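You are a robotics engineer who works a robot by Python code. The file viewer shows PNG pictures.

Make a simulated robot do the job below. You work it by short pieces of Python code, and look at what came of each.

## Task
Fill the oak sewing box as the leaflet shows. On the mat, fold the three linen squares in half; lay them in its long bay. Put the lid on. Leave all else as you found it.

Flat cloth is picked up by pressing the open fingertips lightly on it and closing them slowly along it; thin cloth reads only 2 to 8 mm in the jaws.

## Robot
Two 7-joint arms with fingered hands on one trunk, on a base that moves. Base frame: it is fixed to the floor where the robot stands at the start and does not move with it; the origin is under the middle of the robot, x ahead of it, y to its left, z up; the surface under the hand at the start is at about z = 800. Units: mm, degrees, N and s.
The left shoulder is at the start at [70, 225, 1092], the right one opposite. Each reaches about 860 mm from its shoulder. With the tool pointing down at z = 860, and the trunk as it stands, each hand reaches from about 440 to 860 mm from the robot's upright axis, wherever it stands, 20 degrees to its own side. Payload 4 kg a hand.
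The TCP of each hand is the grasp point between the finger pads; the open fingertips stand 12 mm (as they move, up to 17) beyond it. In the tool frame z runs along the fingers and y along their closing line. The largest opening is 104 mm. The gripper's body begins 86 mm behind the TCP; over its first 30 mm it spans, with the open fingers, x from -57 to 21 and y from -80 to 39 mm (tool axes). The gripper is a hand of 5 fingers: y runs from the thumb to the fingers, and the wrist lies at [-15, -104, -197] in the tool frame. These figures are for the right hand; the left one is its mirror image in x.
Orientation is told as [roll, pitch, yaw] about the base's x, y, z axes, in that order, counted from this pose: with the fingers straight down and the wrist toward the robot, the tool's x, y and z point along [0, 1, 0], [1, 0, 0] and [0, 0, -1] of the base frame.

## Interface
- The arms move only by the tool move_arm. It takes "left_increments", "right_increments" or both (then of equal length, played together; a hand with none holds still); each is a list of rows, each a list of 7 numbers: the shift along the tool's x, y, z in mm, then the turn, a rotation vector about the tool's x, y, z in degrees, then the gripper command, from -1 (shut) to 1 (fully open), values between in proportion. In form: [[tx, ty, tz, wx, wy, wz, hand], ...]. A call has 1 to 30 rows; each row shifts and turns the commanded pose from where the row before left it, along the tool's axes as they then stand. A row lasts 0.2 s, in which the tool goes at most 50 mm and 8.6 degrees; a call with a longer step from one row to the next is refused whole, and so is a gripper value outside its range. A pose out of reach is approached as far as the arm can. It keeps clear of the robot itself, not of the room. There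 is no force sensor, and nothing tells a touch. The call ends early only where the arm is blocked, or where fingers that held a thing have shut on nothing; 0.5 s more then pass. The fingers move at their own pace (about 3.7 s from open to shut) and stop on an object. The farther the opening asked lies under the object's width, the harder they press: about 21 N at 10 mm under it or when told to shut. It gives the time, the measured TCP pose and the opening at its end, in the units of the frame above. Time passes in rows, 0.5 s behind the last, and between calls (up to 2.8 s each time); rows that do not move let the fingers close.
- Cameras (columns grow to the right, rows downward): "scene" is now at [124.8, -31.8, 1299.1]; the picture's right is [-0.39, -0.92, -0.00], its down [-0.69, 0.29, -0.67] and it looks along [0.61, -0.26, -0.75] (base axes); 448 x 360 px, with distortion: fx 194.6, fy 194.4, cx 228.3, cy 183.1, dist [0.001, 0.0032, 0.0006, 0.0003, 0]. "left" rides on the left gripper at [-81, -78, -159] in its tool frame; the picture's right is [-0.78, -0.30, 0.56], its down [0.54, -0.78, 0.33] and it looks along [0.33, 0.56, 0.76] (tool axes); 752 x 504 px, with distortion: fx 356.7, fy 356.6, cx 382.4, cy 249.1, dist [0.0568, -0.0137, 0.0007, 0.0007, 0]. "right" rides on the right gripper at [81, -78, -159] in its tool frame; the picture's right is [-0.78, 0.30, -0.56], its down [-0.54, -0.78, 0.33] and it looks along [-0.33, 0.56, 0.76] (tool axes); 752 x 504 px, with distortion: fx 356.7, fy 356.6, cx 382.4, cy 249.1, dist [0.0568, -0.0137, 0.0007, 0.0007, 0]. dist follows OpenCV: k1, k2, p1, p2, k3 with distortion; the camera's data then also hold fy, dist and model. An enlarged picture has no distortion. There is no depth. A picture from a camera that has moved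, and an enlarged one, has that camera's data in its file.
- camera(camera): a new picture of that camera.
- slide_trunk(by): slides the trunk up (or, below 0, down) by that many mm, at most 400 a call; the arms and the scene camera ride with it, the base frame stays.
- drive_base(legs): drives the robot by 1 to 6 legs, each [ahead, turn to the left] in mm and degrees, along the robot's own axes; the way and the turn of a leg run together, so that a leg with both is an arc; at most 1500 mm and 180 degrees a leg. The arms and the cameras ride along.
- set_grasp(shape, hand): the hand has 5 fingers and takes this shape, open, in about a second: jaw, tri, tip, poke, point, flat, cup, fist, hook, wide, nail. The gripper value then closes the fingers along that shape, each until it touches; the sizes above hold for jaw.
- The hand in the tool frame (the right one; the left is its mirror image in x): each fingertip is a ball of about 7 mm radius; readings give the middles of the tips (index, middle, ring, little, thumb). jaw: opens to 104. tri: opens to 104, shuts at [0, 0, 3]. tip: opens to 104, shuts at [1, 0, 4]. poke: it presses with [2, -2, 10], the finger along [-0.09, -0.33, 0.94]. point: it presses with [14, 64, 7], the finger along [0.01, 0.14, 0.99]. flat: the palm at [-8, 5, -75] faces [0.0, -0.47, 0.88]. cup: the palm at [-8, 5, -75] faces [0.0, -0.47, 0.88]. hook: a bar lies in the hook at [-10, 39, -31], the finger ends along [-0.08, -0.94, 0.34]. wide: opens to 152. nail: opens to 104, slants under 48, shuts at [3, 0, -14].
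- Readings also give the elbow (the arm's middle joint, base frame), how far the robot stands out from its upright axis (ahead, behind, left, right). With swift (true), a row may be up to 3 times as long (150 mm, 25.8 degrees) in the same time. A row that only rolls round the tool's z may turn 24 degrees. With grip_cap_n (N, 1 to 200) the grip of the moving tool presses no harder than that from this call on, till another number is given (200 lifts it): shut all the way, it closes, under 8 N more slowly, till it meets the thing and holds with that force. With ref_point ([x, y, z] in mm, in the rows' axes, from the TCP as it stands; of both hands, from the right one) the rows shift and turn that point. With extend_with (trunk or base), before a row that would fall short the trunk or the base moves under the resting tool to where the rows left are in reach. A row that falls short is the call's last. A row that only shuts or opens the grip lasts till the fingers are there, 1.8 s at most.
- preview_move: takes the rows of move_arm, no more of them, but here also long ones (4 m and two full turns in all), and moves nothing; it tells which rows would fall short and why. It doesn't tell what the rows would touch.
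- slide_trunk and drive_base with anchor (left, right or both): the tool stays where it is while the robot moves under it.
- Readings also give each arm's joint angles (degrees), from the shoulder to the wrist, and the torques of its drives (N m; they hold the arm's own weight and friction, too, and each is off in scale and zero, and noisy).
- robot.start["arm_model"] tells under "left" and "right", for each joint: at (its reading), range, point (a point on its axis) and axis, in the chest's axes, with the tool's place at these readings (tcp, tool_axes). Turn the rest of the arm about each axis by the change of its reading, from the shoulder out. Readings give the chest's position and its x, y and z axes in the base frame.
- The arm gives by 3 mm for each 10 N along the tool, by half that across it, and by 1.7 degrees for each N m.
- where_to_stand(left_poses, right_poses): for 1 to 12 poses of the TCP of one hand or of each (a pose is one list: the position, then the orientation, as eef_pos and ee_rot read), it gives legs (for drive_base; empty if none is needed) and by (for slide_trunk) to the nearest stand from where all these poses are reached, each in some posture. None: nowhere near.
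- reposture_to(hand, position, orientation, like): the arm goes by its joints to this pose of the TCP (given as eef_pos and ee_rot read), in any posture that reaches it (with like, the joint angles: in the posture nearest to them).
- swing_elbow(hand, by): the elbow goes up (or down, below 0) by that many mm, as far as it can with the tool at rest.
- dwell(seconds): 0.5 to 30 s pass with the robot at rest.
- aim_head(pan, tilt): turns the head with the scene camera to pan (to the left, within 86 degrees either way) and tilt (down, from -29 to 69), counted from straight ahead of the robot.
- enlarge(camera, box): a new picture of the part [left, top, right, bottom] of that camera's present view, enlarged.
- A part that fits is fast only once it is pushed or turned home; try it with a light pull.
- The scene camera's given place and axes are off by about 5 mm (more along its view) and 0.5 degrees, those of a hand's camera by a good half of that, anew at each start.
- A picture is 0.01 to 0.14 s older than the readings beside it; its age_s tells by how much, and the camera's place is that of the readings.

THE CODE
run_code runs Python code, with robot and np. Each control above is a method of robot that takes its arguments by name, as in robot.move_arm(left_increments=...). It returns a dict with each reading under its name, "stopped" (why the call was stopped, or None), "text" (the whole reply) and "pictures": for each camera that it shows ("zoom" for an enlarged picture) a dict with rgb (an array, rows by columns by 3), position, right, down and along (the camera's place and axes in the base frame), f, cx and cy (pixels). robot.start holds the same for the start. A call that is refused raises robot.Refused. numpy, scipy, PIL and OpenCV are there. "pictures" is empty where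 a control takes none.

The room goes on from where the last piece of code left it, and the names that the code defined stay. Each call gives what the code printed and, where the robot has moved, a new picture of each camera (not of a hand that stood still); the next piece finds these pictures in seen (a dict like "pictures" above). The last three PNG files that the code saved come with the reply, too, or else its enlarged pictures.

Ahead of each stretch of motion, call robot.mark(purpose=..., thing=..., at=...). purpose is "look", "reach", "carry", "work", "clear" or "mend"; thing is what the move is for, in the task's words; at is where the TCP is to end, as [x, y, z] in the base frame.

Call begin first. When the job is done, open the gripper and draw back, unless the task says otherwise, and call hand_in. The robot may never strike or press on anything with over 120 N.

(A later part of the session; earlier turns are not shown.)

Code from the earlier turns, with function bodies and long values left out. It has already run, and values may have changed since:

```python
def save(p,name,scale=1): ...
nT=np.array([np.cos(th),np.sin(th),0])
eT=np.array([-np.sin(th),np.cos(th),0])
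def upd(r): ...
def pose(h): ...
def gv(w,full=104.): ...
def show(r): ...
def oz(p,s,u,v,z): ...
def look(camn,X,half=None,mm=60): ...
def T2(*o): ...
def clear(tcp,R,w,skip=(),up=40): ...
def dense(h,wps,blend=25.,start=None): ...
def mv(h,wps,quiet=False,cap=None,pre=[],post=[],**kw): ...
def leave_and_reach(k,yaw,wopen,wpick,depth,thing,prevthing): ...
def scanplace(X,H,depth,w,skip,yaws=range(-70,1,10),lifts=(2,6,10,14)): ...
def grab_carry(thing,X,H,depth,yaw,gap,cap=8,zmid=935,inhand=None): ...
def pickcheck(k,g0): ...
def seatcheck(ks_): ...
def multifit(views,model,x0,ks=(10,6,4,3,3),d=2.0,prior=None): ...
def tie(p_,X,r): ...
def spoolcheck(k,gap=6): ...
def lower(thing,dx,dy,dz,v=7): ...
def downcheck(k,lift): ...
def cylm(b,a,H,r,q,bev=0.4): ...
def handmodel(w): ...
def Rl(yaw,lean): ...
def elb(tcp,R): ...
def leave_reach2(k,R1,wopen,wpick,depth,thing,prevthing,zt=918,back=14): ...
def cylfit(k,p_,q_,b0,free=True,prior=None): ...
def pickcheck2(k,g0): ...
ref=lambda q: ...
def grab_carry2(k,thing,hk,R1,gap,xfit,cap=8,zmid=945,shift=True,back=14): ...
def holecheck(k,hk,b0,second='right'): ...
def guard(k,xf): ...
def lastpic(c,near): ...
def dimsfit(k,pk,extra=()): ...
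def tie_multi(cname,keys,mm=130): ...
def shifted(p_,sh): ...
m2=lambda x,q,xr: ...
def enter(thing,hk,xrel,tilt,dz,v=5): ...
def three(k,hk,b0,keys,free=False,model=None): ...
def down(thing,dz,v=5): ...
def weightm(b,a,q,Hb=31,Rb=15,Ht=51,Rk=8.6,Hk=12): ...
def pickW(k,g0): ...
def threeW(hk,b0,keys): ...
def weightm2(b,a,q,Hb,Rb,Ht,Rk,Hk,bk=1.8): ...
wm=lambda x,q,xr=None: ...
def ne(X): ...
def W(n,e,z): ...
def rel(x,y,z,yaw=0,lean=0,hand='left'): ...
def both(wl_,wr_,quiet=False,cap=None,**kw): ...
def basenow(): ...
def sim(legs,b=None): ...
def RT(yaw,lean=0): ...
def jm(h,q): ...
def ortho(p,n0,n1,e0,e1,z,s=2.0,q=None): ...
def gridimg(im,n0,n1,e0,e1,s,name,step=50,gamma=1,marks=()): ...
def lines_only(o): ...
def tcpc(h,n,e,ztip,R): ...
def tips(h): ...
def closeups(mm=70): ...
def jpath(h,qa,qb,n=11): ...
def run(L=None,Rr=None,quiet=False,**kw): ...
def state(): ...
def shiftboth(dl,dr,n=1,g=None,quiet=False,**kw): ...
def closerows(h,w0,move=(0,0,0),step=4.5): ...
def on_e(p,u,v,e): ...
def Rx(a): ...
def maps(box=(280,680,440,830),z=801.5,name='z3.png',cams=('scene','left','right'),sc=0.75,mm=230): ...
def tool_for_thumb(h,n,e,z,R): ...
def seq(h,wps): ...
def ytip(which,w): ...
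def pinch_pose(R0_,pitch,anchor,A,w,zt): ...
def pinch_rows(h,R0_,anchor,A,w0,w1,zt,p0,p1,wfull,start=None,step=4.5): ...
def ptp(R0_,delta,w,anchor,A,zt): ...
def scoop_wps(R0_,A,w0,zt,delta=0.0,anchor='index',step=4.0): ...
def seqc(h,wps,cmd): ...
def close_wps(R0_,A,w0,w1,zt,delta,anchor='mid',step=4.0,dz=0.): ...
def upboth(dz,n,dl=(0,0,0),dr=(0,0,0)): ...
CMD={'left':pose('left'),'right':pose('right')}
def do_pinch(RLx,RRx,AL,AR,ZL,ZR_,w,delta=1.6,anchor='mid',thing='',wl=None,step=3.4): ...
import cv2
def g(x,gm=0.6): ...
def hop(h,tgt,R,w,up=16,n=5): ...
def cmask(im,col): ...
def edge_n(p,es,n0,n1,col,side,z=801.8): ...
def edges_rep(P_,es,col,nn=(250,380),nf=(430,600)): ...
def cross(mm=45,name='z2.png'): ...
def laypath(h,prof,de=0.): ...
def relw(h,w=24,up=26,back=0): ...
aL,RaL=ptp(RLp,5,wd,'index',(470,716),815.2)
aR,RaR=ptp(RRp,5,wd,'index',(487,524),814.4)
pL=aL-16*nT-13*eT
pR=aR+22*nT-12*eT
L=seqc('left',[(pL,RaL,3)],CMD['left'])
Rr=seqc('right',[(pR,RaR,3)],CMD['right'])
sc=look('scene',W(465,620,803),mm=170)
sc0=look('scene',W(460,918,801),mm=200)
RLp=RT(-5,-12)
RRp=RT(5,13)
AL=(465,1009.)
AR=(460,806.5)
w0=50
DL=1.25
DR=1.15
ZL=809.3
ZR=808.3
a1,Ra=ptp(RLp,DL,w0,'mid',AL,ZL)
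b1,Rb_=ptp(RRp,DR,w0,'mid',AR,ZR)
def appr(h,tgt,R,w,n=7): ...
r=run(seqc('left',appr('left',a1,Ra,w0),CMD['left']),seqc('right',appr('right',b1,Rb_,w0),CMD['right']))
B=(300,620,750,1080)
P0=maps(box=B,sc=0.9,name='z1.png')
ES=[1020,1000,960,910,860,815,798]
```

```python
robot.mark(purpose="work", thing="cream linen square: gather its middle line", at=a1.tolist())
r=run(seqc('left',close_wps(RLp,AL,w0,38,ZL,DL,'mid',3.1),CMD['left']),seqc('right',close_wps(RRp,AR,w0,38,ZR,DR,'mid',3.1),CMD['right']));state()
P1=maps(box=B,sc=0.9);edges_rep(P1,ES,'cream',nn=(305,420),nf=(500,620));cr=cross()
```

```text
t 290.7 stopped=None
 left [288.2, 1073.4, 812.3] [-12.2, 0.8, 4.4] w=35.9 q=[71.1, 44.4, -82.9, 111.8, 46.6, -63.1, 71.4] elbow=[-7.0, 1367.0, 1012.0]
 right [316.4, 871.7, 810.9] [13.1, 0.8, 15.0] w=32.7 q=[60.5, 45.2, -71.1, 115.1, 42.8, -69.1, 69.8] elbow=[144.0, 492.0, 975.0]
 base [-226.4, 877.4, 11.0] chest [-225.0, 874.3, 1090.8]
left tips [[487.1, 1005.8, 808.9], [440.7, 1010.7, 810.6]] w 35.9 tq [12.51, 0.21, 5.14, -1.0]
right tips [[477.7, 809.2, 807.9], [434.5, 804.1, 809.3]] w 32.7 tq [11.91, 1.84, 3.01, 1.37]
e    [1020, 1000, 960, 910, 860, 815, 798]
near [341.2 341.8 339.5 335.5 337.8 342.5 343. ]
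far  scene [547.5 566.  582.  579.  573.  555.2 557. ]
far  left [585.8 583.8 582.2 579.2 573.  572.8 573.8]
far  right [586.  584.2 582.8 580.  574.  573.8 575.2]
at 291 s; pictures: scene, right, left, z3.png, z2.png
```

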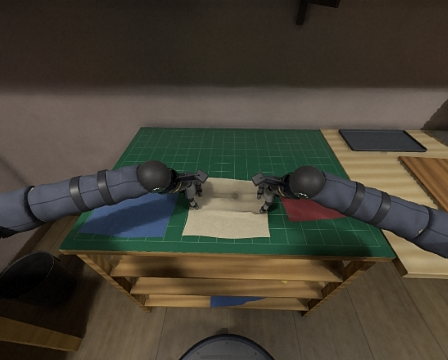

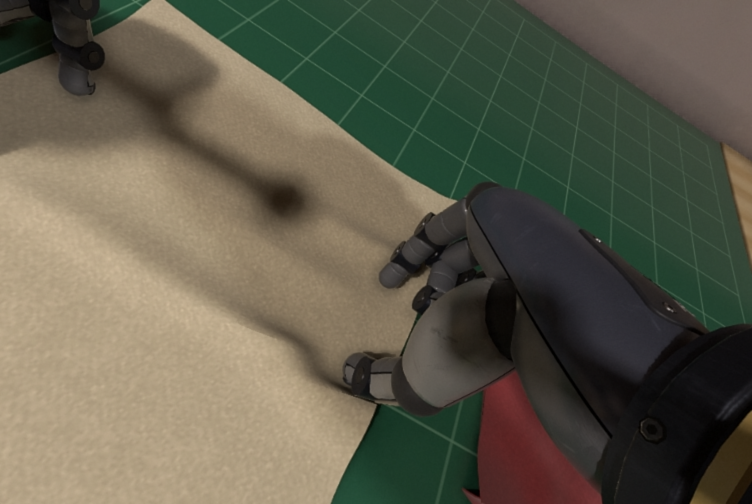

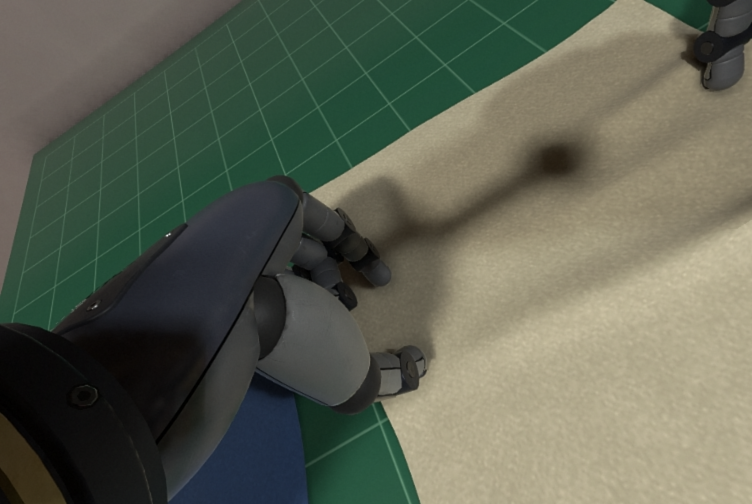

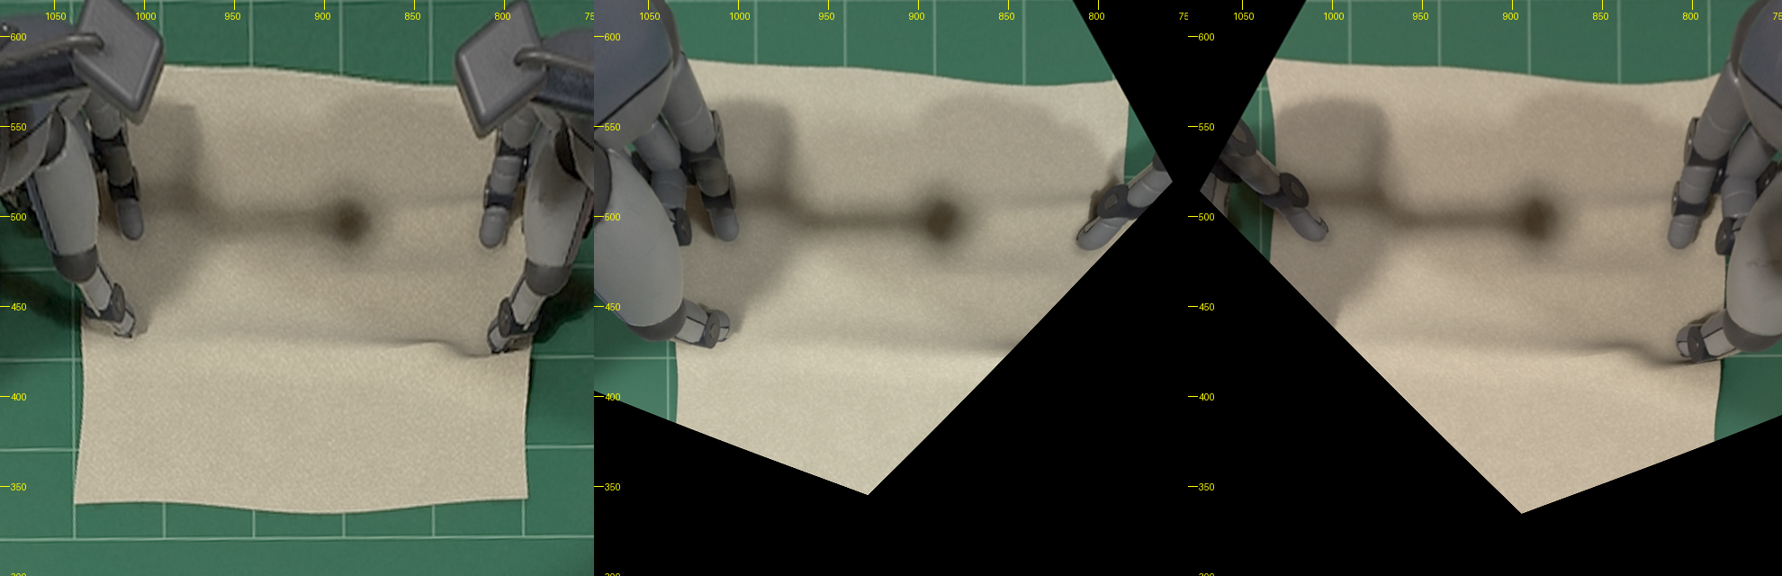

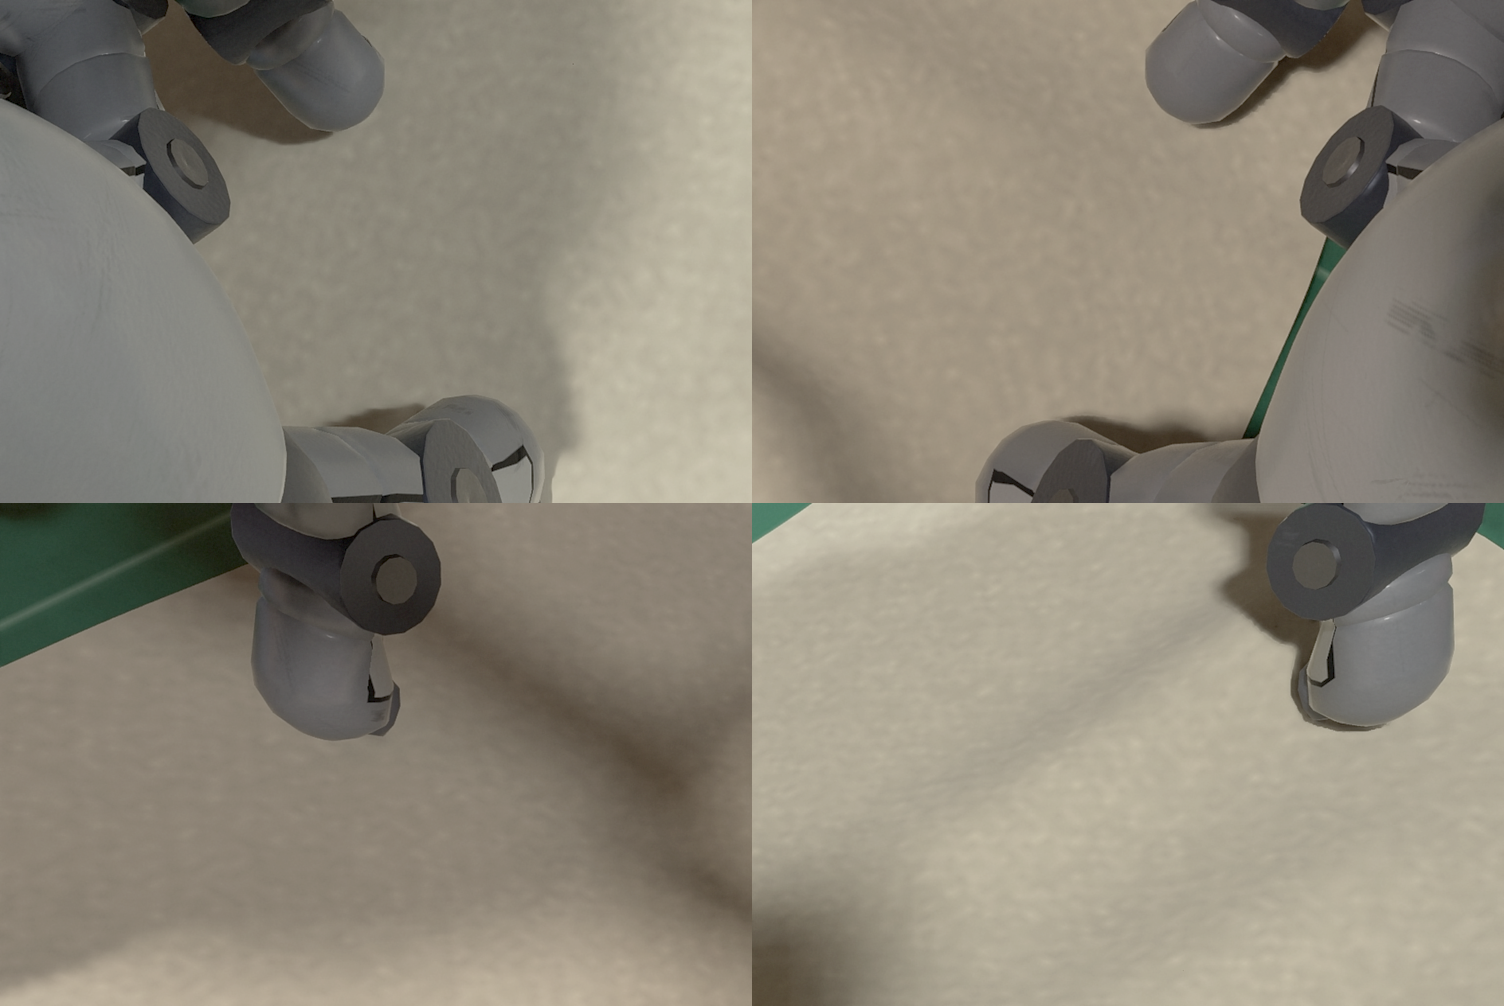

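```python
from scipy.ndimage import gaussian_filter
Bq=(325,595,775,1045)
outs=[]
for k in range(3):
    o0=ortho(P0[k],*Bq,802,s=2.5).astype(float).mean(2);o1=ortho(P1[k],*Bq,802,s=2.5).astype(float).mean(2)
    rt=gaussian_filter(o1,2.5)/(gaussian_filter(o0,2.5)+1e-3)
    im=np.clip(128+(rt-1)*600,0,255).astype(np.uint8);outs.append(gridimg(np.dstack([im]*3),*Bq,2.5,None,step=25))
save(np.hstack(outs),'z1.png',0.9)
s1=look('scene',W(500,740,805),mm=60);s2=look('scene',W(420,725,805),mm=60);s3=look('scene',W(520,520,805),mm=60)
save(np.hstack([cv2.resize(g(x,.6),None,fx=1.4,fy=1.4,interpolation=cv2.INTER_CUBIC) for x in (s1,s2,s3)]),'z2.png',1.0)
```

```text
at 291 s; pictures: z1.png, z2.png
```

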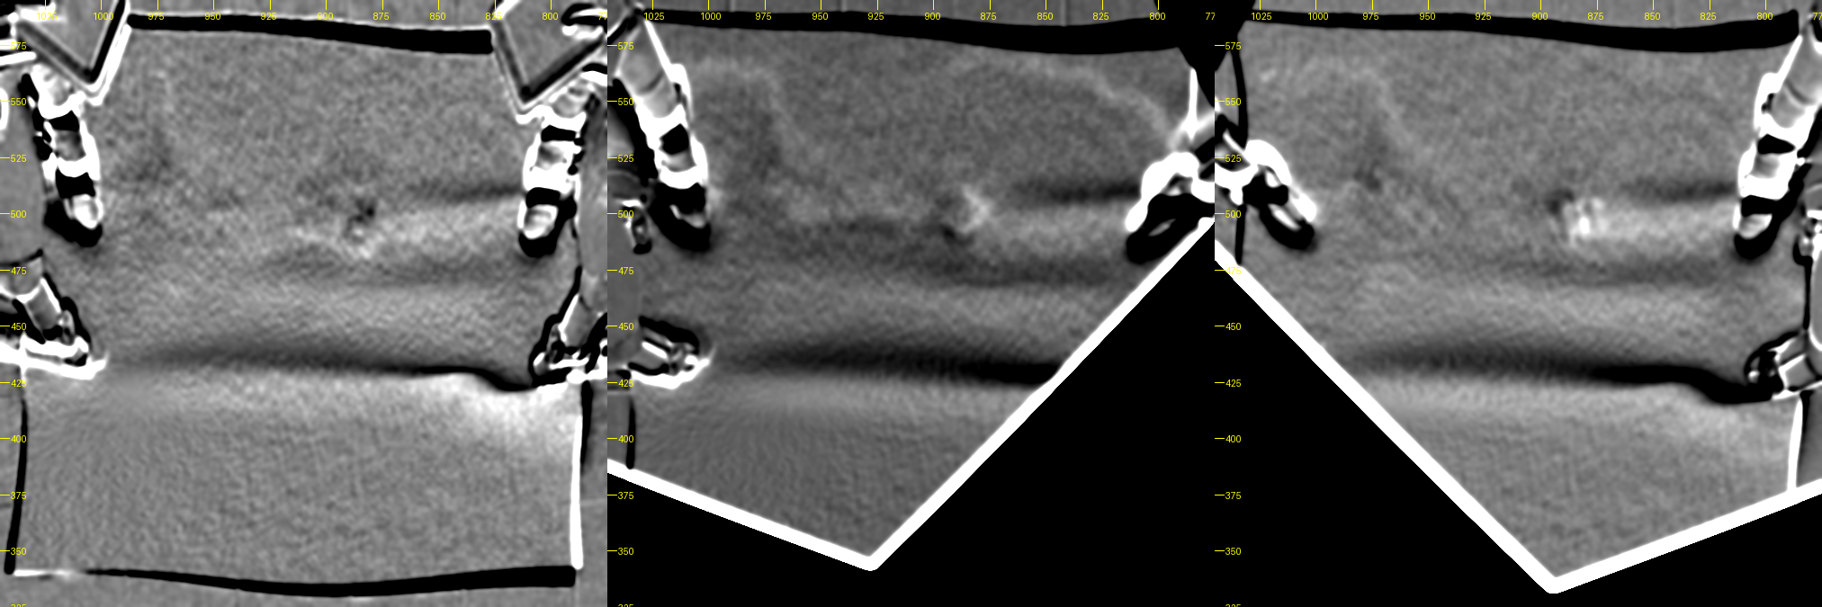

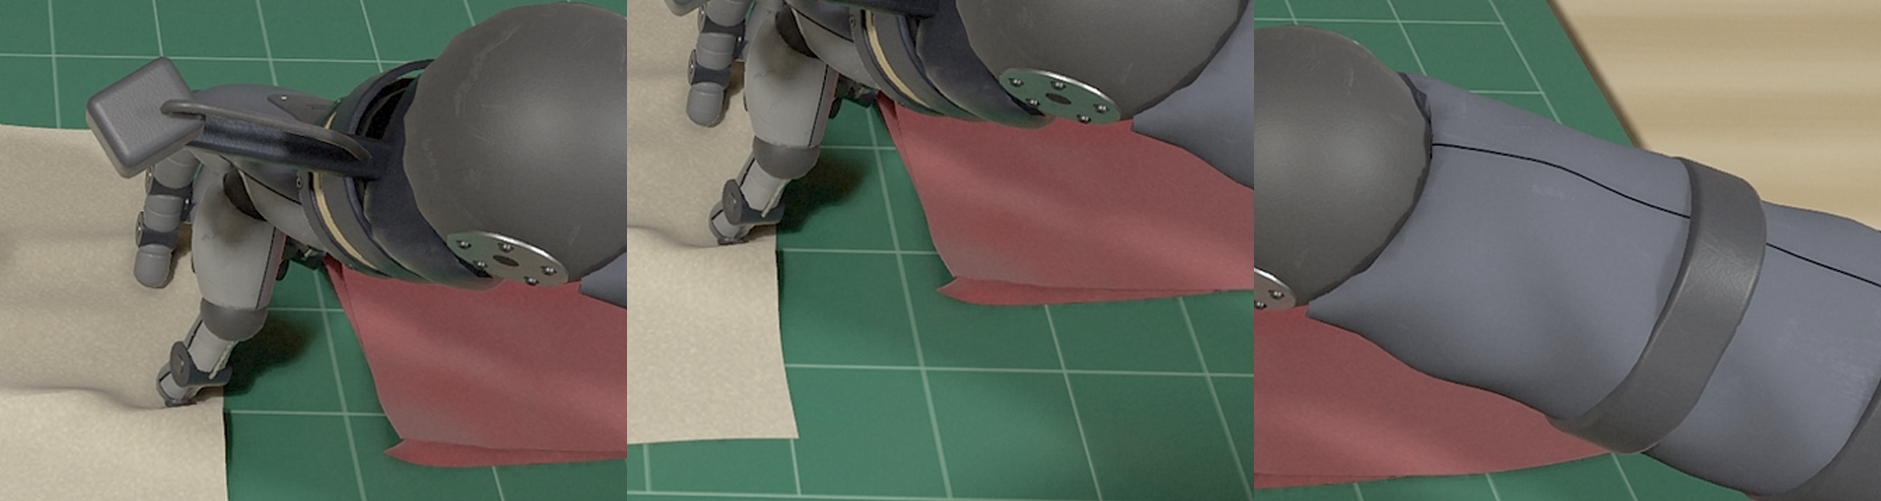

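```python
def track(pa,pb,n,e,hw=7,sr=16,s=3.):
    A=ortho(pa,n-hw,n+hw,e-hw,e+hw,801.8,s=s).astype(np.float32).mean(2);Bm=ortho(pb,n-hw-sr,n+hw+sr,e-hw-6,e+hw+6,801.8,s=s).astype(np.float32).mean(2)
    hp=lambda x:gaussian_filter(x,1.2)-gaussian_filter(x,6)
    m=cv2.matchTemplate(hp(Bm),hp(A),cv2.TM_CCOEFF_NORMED);iy,ix=np.unravel_index(m.argmax(),m.shape)
    return round(sr-iy/s,1),round(6-ix/s,1),round(float(m.max()),2)
for k,e in((2,828),(2,850),(1,990),(1,965)):
    print('cam',k,'e',e)
    print([(n,)+track(P0[k],P1[k],n,e) for n in range(400,570,15)])
```

```text
cam 2 e 828
[(400, np.float64(5.0), np.float64(-1.0), 0.58), (415, np.float64(3.7), np.float64(-0.3), 0.64), (430, np.float64(13.0), np.float64(-5.7), 0.21), (445, np.float64(-3.3), np.float64(0.0), 0.9), (460, np.float64(-3.3), np.float64(-0.3), 0.9), (475, np.float64(-3.3), np.float64(-0.3), 0.75), (490, np.float64(-4.7), np.float64(-0.3), 0.84), (505, np.float64(-3.7), np.float64(-0.3), 0.7), (520, np.float64(-8.0), np.float64(-0.7), 0.46), (535, np.float64(-8.3), np.float64(-1.0), 0.84), (550, np.float64(-9.0), np.float64(-1.7), 0.72), (565, np.float64(-9.0), np.float64(-2.0), 0.69)]
cam 2 e 850
[(400, np.float64(4.7), np.float64(-1.0), 0.9), (415, np.float64(4.3), np.float64(0.0), 0.48), (430, np.float64(11.7), np.float64(6.0), 0.26), (445, np.float64(-3.0), np.float64(0.0), 0.9), (460, np.float64(-3.0), np.float64(0.0), 0.89), (475, np.float64(-3.3), np.float64(-0.3), 0.64), (490, np.float64(-4.7), np.float64(-0.3), 0.89), (505, np.float64(-3.7), np.float64(0.0), 0.73), (520, np.float64(-6.3), np.float64(-0.3), 0.57), (535, np.float64(-7.7), np.float64(-1.0), 0.84), (550, np.float64(-8.0), np.float64(-1.3), 0.82), (565, np.float64(-8.0), np.float64(-2.0), 0.65)]
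cam 1 e 990
[(400, np.float64(-0.7), np.float64(-1.0), 0.88), (415, np.float64(-1.3), np.float64(-0.3), 0.86), (430, np.float64(-2.3), np.float64(0.0), 0.7), (445, np.float64(-2.7), np.float64(1.7), 0.61), (460, np.float64(-3.3), np.float64(0.0), 0.74), (475, np.float64(-3.3), np.float64(0.0), 0.87), (490, np.float64(-3.3), np.float64(-0.3), 0.68), (505, np.float64(-3.7), np.float64(-0.7), 0.52), (520, np.float64(-4.0), np.float64(-1.0), 0.62), (535, np.float64(-4.7), np.float64(-1.3), 0.71), (550, np.float64(-5.0), np.float64(-2.0), 0.76), (565, np.float64(-4.3), np.float64(-2.3), 0.66)]
cam 1 e 965
[(400, np.float64(0.3), np.float64(-1.0), 0.92), (415, np.float64(-0.3), np.float64(-0.7), 0.87), (430, np.float64(-1.3), np.float64(0.0), 0.78), (445, np.float64(-2.7), np.float64(0.0), 0.78), (460, np.float64(-3.3), np.float64(0.0), 0.85), (475, np.float64(-3.3), np.float64(0.0), 0.8), (490, np.float64(-4.0), np.float64(-0.3), 0.58), (505, np.float64(-0.7), np.float64(2.3), 0.61), (520, np.float64(-5.3), np.float64(-1.0), 0.61), (535, np.float64(-5.3), np.float64(-1.3), 0.58), (550, np.float64(-5.0), np.float64(-1.7), 0.7), (565, np.float64(-5.0), np.float64(-2.3), 0.72)]
at 291 s; pictures: none, as the robot has not moved
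```

```python
AL=(429,1004.);AR=(423,809.);w0=48;DL=1.0;DR=1.0
a1,Ra=ptp(RLp,DL,w0,'mid',AL,ZL);b1,Rb_=ptp(RRp,DR,w0,'mid',AR,ZR)
def hop2(h,tgt,R,w,up=26):
    p0,R0=CMD[h];return [(p0+[0,0,8],R0,1),(p0+[0,0,up],R0,2,gv(w)),(tgt+[0,0,up],R,2),(tgt+[0,0,10],R,2),(tgt,R,3)]
robot.mark(purpose="mend", thing="cream linen square: take the ridge that formed", at=a1.tolist())
r=run(seqc('left',hop2('left',a1,Ra,w0),CMD['left']),seqc('right',hop2('right',b1,Rb_,w0),CMD['right']));state()
P0=maps(box=B,sc=0.9,name='z1.png');edges_rep(P0,ES,'cream',nn=(305,420),nf=(500,620))
robot.mark(purpose="work", thing="cream linen square: gather the ridge", at=a1.tolist())
r=run(seqc('left',close_wps(RLp,AL,w0,32,ZL,DL,'mid',3.3),CMD['left']),seqc('right',close_wps(RRp,AR,w0,32,ZR,DR,'mid',3.3),CMD['right']));state()
P1=maps(box=B,sc=0.9);edges_rep(P1,ES,'cream',nn=(305,420),nf=(500,620));cr=cross()
```

```text
t 293.7 stopped=None
 left [254.2, 1062.6, 812.9] [-12.2, 0.5, 4.4] w=48.1 q=[68.9, 46.2, -82.2, 119.5, 42.9, -66.8, 76.0] elbow=[-19.0, 1373.0, 1006.0]
 right [281.0, 867.9, 811.5] [13.0, 0.6, 14.9] w=47.5 q=[58.0, 47.1, -70.7, 122.6, 39.6, -72.5, 74.0] elbow=[135.0, 482.0, 970.0]
 base [-226.4, 877.4, 11.0] chest [-224.5, 874.3, 1090.9]
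left tips [[460.9, 1001.2, 809.0], [397.6, 1006.9, 810.1]] w 48.1 tq [10.22, 0.39, 3.95, -0.35]
right tips [[453.9, 811.7, 806.5], [391.0, 806.3, 808.9]] w 47.5 tq [10.79, 2.2, 2.61, 1.85]
e    [1020, 1000, 960, 910, 860, 815, 798]
near [341.5 342.  339.5 335.5 338.  342.5 343.2]
far  scene [585.5 584.  582.  579.2 573.  572.8 573.8]
far  left [586.  584.2 582.5 579.5 573.2 573.2 565.8]
far  right [577.8 584.8 583.  580.2 574.2 574.5 575.5]
t 295.4 stopped=None
 left [255.3, 1062.8, 812.2] [-12.2, 0.6, 4.5] w=27.8 q=[68.9, 46.2, -82.2, 119.3, 42.9, -66.8, 75.9] elbow=[-18.0, 1373.0, 1006.0]
 right [281.1, 867.7, 810.5] [13.0, 0.9, 14.9] w=23.8 q=[58.0, 47.1, -70.7, 122.5, 39.8, -72.5, 73.9] elbow=[135.0, 482.0, 970.0]
 base [-226.4, 877.4, 11.0] chest [-223.8, 874.4, 1090.8]
left tips [[448.5, 1001.5, 809.0], [414.3, 1005.2, 810.9]] w 27.8 tq [10.67, 0.19, 3.98, -0.23]
right tips [[438.4, 810.6, 807.3], [408.4, 807.7, 808.2]] w 23.8 tq [11.13, 1.9, 2.81, 1.89]
e    [1020, 1000, 960, 910, 860, 815, 798]
near [338.8 340.2 340.2 339.2 345.2 354.  356.5]
far  scene [580.8 578.5 575.8 571.8 564.5 562.  562.5]
far  left [581.8 579.2 576.2 572.2 565.2 562.5 563.2]
far  right [572.  579.  576.2 572.8 565.5 563.2 564. ]
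at 295 s; pictures: scene, right, left, z1.png, z3.png, z2.png
```

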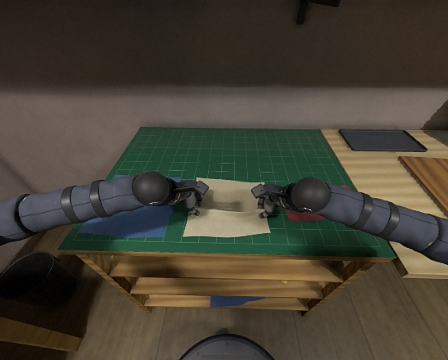

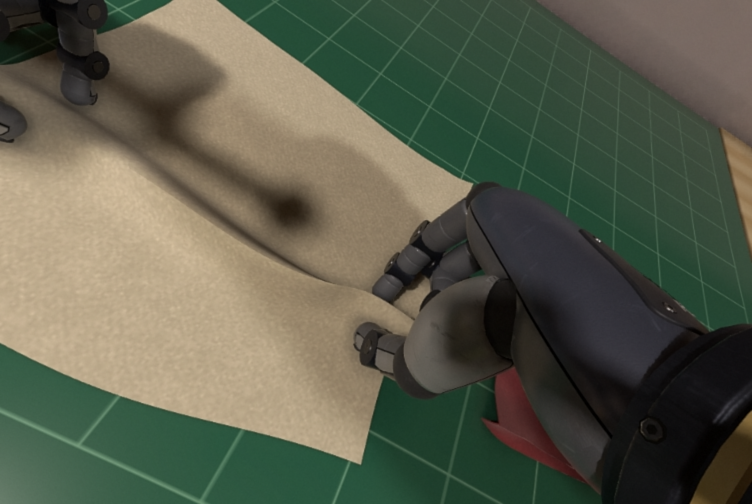

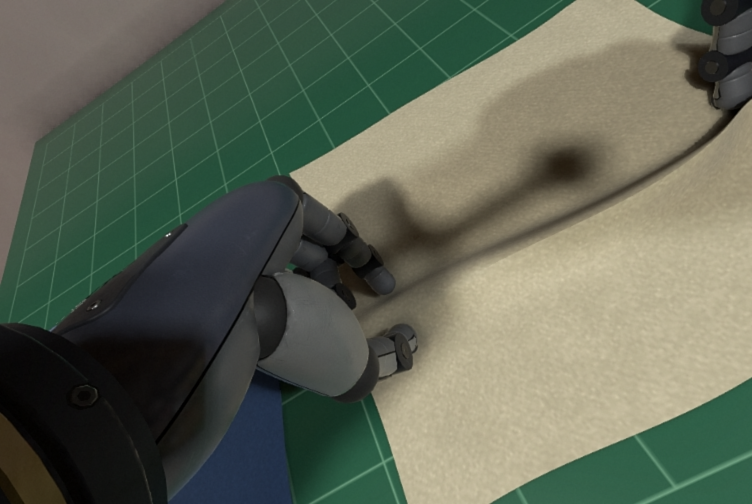

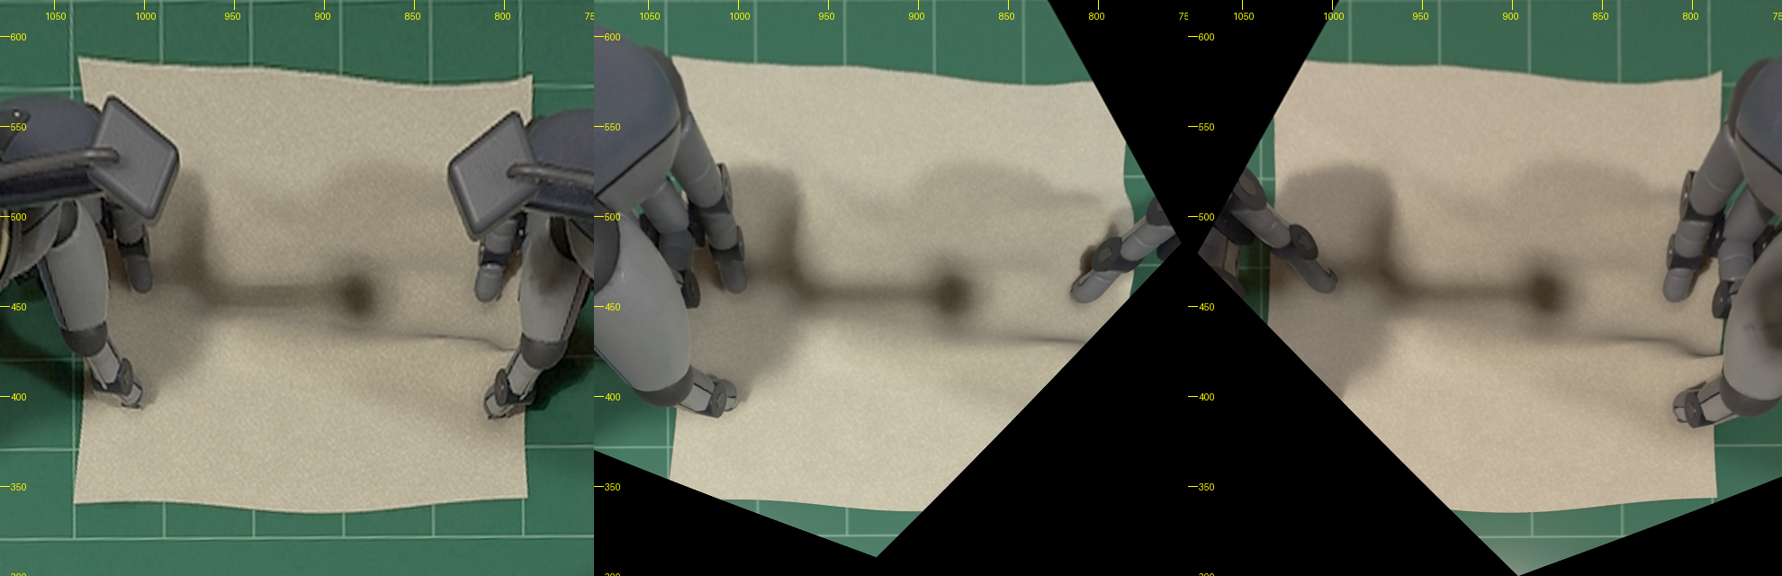

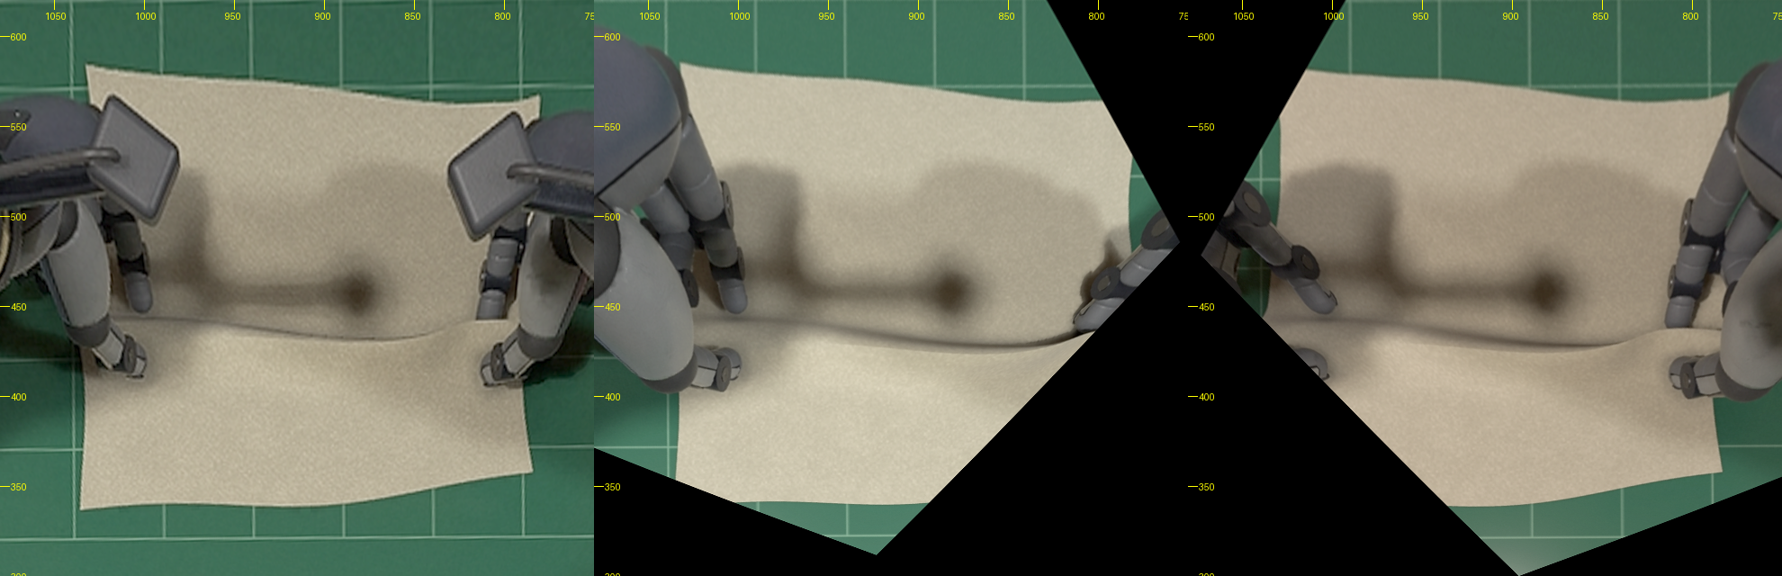

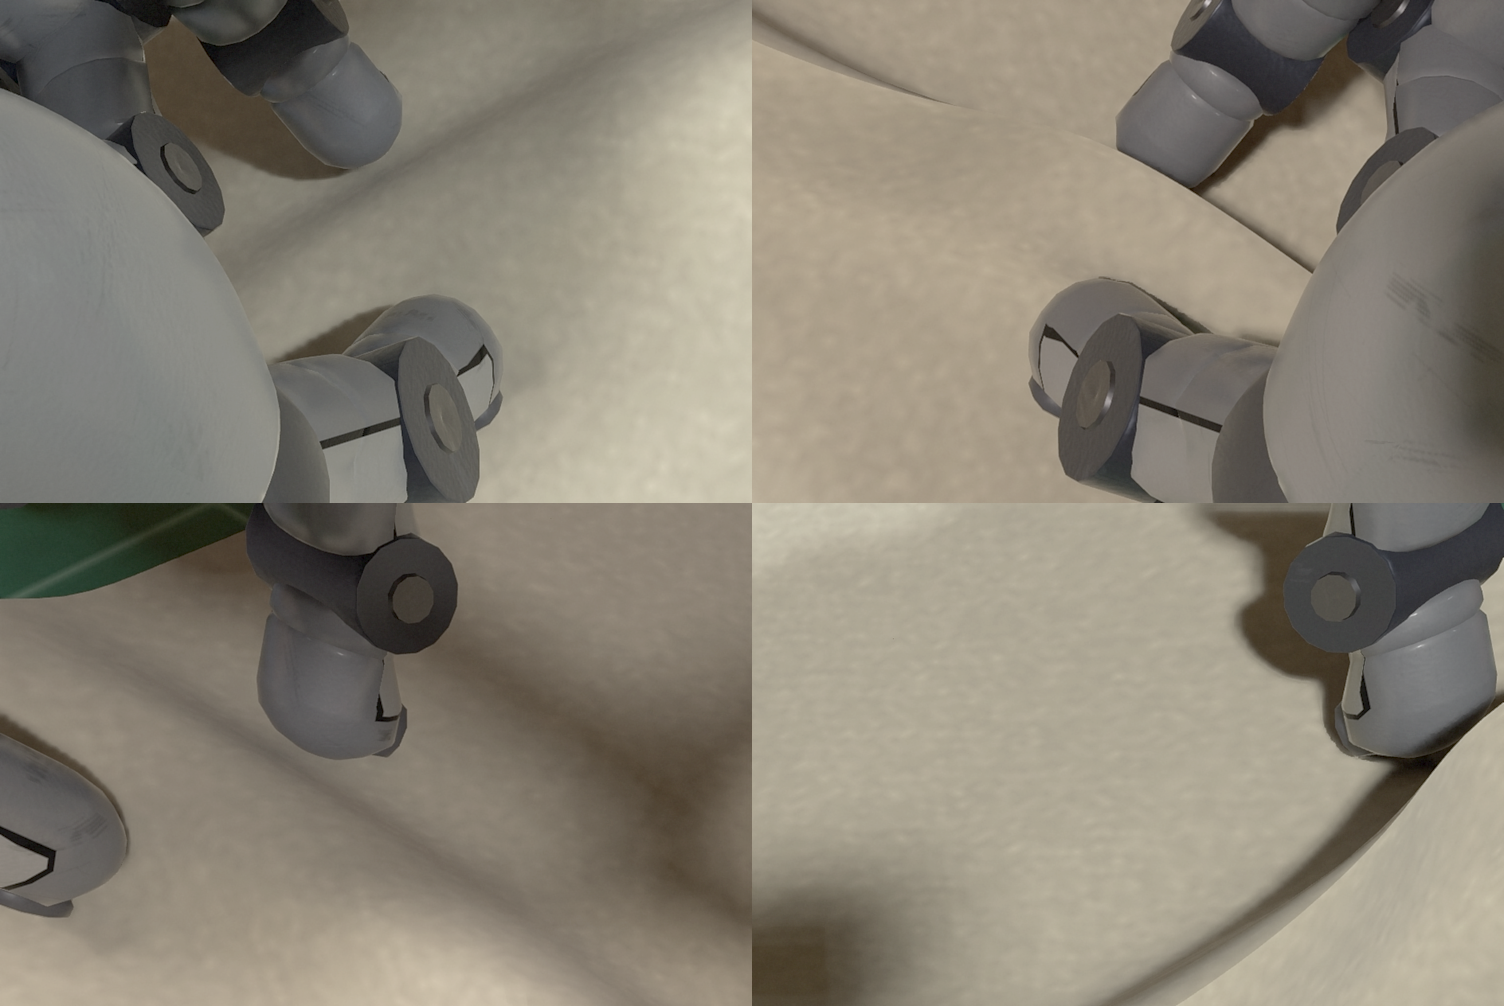

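```python
AT=(409.5,1006.);w1=36;DL=3.2;ZLi=810.6
p1,R1=ptp(RLp,DL,w1,'thumb',AT,ZLi)
wl=[(CMD['left'][0]+[0,0,7],CMD['left'][1],1),(p1+[0,0,7],R1,2,gv(w1)),(p1,R1,3)]
n=7
for i in range(1,n+1):
    w_=w1-(w1-11)*i/n;p,R=ptp(RLp,DL*(w_+14.3)/(w1+14.3)*1.15,w_,'thumb',AT,ZLi-.4*i/n);wl.append((p,R,1,gv(max(w_,13))))
b2,Rb2=ptp(RRp,0.8,8,'mid',(424.5,809),ZR)
wr=[(b2,Rb2,1,gv(26)),(b2,Rb2,1,gv(19)),(b2,Rb2,1,-1),(b2,Rb2,10,-1)]
r=run(seqc('left',wl,CMD['left']),seqc('right',wr,CMD['right']));state()
P1=maps(box=B,sc=0.9);edges_rep(P1,ES,'cream',nn=(305,420),nf=(500,620));cr=cross()
```

```text
t 298.5 stopped=None
 left [247.7, 1061.9, 811.8] [-12.0, 3.9, 3.9] w=12.2 q=[70.6, 46.0, -83.0, 118.8, 47.6, -67.7, 74.6] elbow=[-15.0, 1373.0, 1012.0]
 right [282.4, 867.8, 810.1] [13.0, 1.8, 14.9] w=10.0 q=[59.5, 47.1, -71.8, 121.7, 41.4, -72.2, 74.0] elbow=[137.0, 483.0, 975.0]
 base [-226.3, 877.4, 11.0] chest [-223.8, 874.2, 1090.5]
left tips [[430.7, 1001.5, 809.2], [414.2, 1004.6, 811.7]] w 12.2 tq [11.69, 0.47, 4.72, -0.24]
right tips [[432.8, 811.7, 807.5], [418.0, 809.3, 809.7]] w 10.0 tq [11.1, 1.21, 3.04, 2.35]
e    [1020, 1000, 960, 910, 860, 815, 798]
near [338.8 340.8 341.8 342.  350.2 362.5 366.8]
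far  scene [547.  510.2 562.5 561.8 558.2 561.2 508.5]
far  left [563.2 562.5 562.8 562.  558.5 559.  531.5]
far  right [563.2 563.  563.2 562.5 559.2 562.2 564. ]
at 301 s; pictures: scene, right, left, z3.png, z2.png
```

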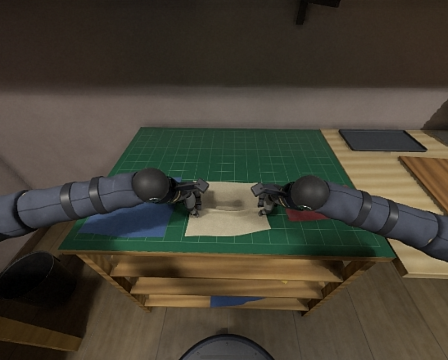

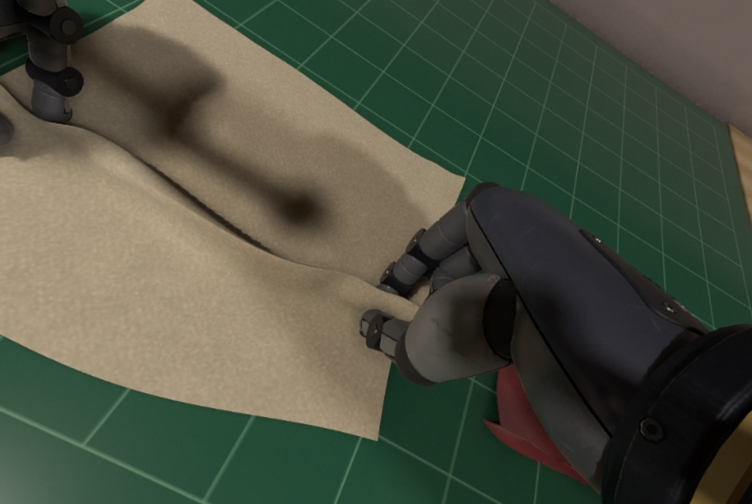

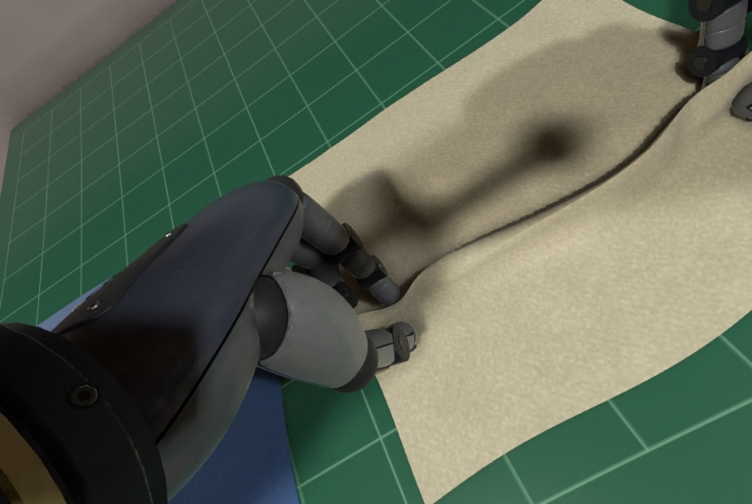

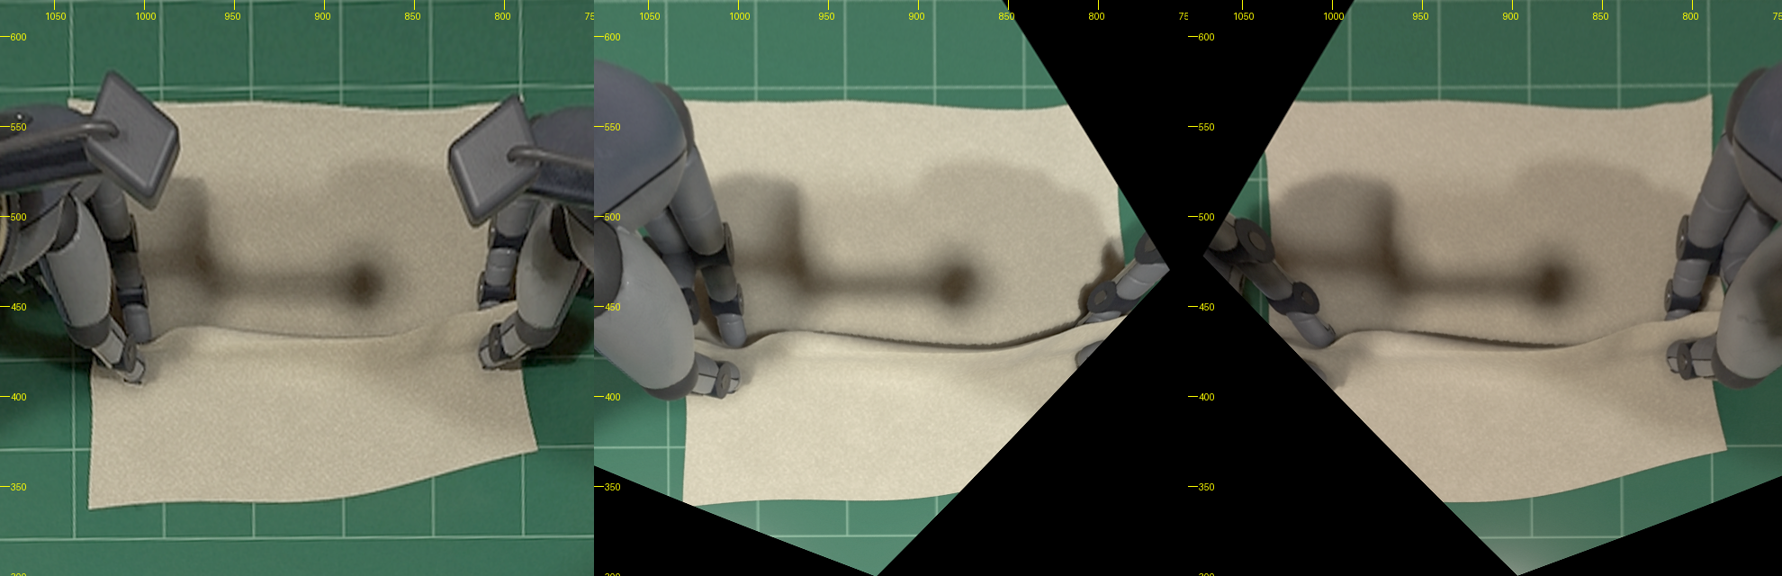

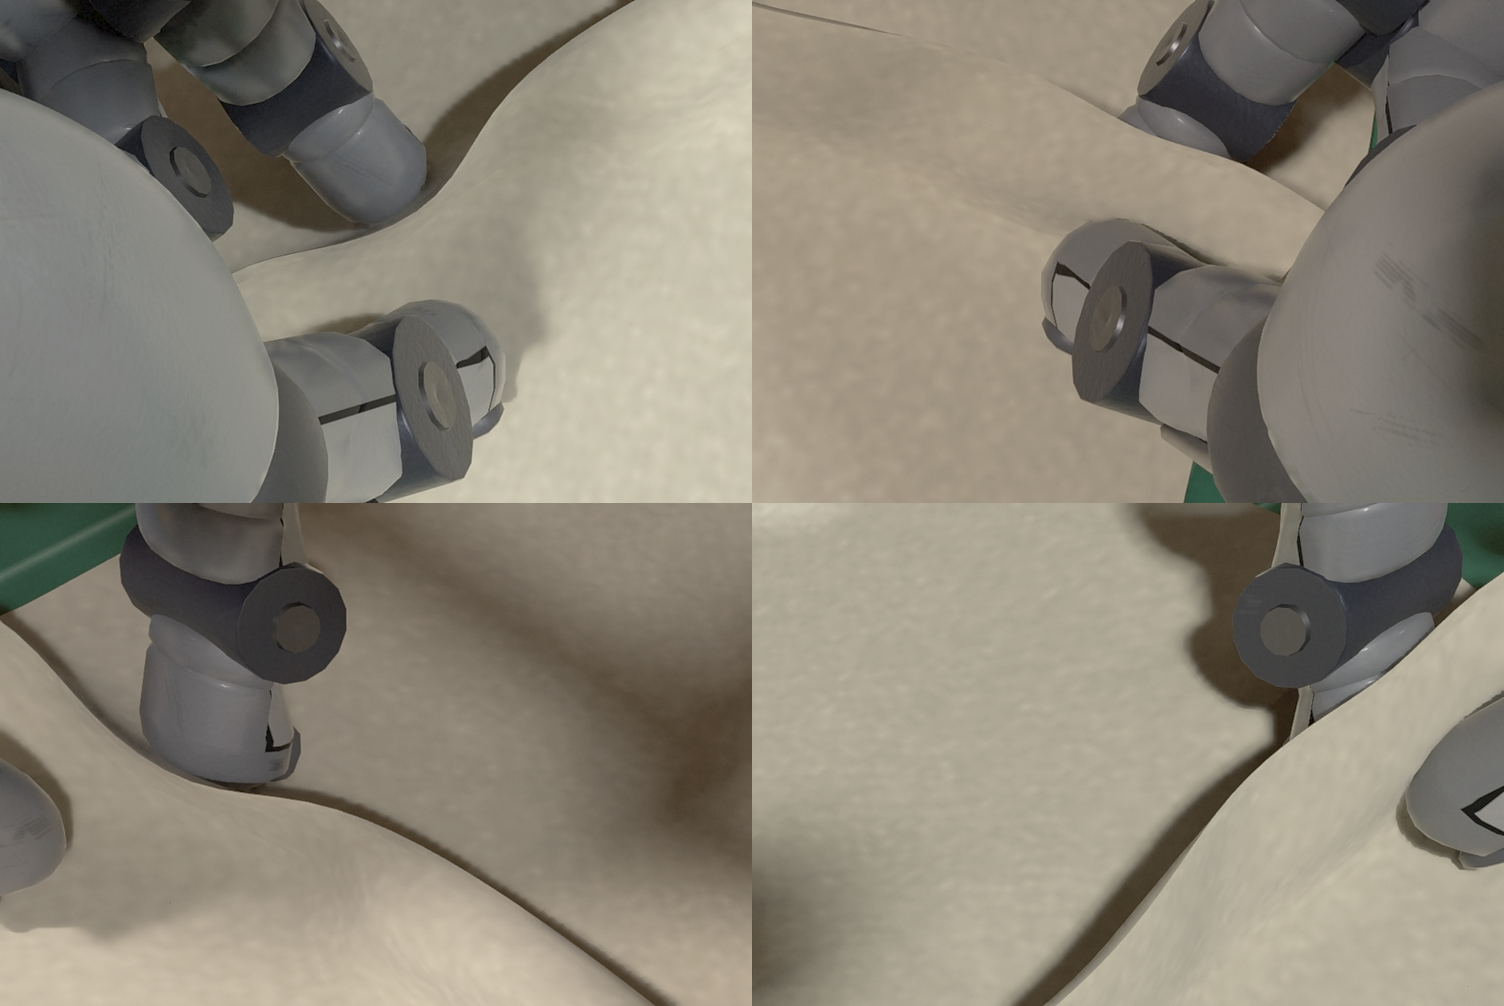

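```python
cl=[(235,272),(300,252),(380,225),(440,190),(480,130),(530,72),(635,0)]
crr=[(0,107),(60,177),(130,247),(220,285),(320,300),(450,355),(660,497)]
for z in (803,806,809,812,815):
    A=np.array([ne(oz(cr[0],1,u,v,z))[:2] for u,v in cl]);B_=np.array([ne(oz(cr[2],1,u,v,z))[:2] for u,v in crr])
    print(z,'L',A.round(0).tolist());print(z,'R',B_.round(0).tolist())
# ball middles
x=T2((cr[0],1,378,172),(cr[2],1,215,715-503));print('index ball',ne(x[0]),x[1])
x=T2((cr[0],1,440,362),(cr[2],1,5,822-503));print('thumb ball',ne(x[0]),x[1])
```

```text
803 L [[433.0, 1024.0], [431.0, 1015.0], [428.0, 1004.0], [428.0, 996.0], [432.0, 988.0], [435.0, 979.0], [436.0, 963.0]]
803 R [[435.0, 1034.0], [431.0, 1023.0], [427.0, 1010.0], [429.0, 1000.0], [434.0, 992.0], [437.0, 976.0], [435.0, 945.0]]
806 L [[432.0, 1023.0], [430.0, 1014.0], [427.0, 1004.0], [427.0, 995.0], [431.0, 987.0], [434.0, 978.0], [435.0, 963.0]]
806 R [[433.0, 1031.0], [429.0, 1020.0], [426.0, 1008.0], [428.0, 998.0], [433.0, 989.0], [435.0, 974.0], [433.0, 944.0]]
809 L [[431.0, 1022.0], [428.0, 1013.0], [426.0, 1003.0], [426.0, 995.0], [429.0, 987.0], [432.0, 978.0], [433.0, 963.0]]
809 R [[432.0, 1028.0], [428.0, 1017.0], [425.0, 1005.0], [426.0, 995.0], [431.0, 987.0], [434.0, 972.0], [432.0, 942.0]]
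812 L [[429.0, 1021.0], [427.0, 1013.0], [425.0, 1002.0], [424.0, 994.0], [428.0, 987.0], [431.0, 978.0], [432.0, 963.0]]
812 R [[430.0, 1025.0], [427.0, 1014.0], [423.0, 1002.0], [425.0, 993.0], [430.0, 985.0], [432.0, 970.0], [430.0, 940.0]]
815 L [[428.0, 1020.0], [426.0, 1012.0], [423.0, 1002.0], [423.0, 994.0], [427.0, 986.0], [430.0, 978.0], [430.0, 963.0]]
815 R [[429.0, 1022.0], [425.0, 1011.0], [422.0, 1000.0], [424.0, 990.0], [429.0, 982.0], [431.0, 968.0], [429.0, 939.0]]
index ball [431.2 999.5 813.1] [1.1, 1.1]
thumb ball [ 407.9 1003.6  810.9] [0.9, 0.9]
at 301 s; pictures: none, as the robot has not moved
```

```python
a2,Ra2=ptp(RLp,0.3,6,'mid',(423.5,1003),809.2)
r=run(seqc('left',[(a2,Ra2,2,gv(13)),(a2,Ra2,1,-1),(a2,Ra2,1,-1)],CMD['left']),seqc('right',[(CMD['right'][0],CMD['right'][1],4,-1)],CMD['right']));state()
if r['stopped']: CMD['left']=pose('left');CMD['right']=pose('right')
cr=cross()
robot.mark(purpose="work", thing="cream linen square: lift by the ridge", at=(a2+[0,0,160]).tolist())
r=upboth(26,6);state()
if r['stopped']: CMD['left']=pose('left');CMD['right']=pose('right')
cr=cross(60,'z1.png')
```

```text
t 303.1 stopped=None
 left [248.0, 1059.5, 814.0] [-12.1, 0.7, 4.3] w=0.0 q=[69.6, 46.4, -83.0, 120.7, 42.9, -67.4, 77.0] elbow=[-18.0, 1374.0, 1008.0]
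 right [281.3, 868.6, 810.5] [13.1, 1.7, 15.0] w=8.6 q=[59.5, 47.0, -71.9, 121.7, 41.4, -72.1, 74.0] elbow=[138.0, 483.0, 975.0]
 base [-226.4, 877.4, 11.0] chest [-224.7, 874.2, 1090.5]
left tips [[426.1, 999.7, 809.9], [415.0, 1004.3, 809.9]] w 0.0 tq [9.44, 1.69, 3.13, -1.83]
right tips [[430.6, 811.6, 807.2], [416.7, 810.2, 809.4]] w 8.6 tq [11.16, 1.95, 3.19, 1.41]
t 304.9 stopped=None
 left [247.7, 1060.8, 835.0] [-12.0, 0.8, 4.4] w=0.0 q=[71.6, 46.7, -81.3, 121.9, 46.0, -69.6, 76.3] elbow=[-17.0, 1375.0, 1017.0]
 right [282.1, 868.3, 835.0] [13.1, 1.8, 15.0] w=8.4 q=[61.9, 47.1, -70.0, 123.0, 44.8, -74.9, 73.5] elbow=[141.9, 484.0, 984.0]
 base [-226.3, 877.4, 11.0] chest [-223.4, 874.5, 1090.5]
left tips [[426.0, 1001.0, 830.9], [413.9, 1007.1, 830.0]] w 0.0 tq [13.57, -0.01, 6.55, -0.46]
right tips [[431.7, 812.0, 831.8], [418.9, 809.9, 833.5]] w 8.4 tq [13.43, 1.34, 4.47, 1.74]
at 305 s; pictures: scene, right, left, z2.png, z1.png
```

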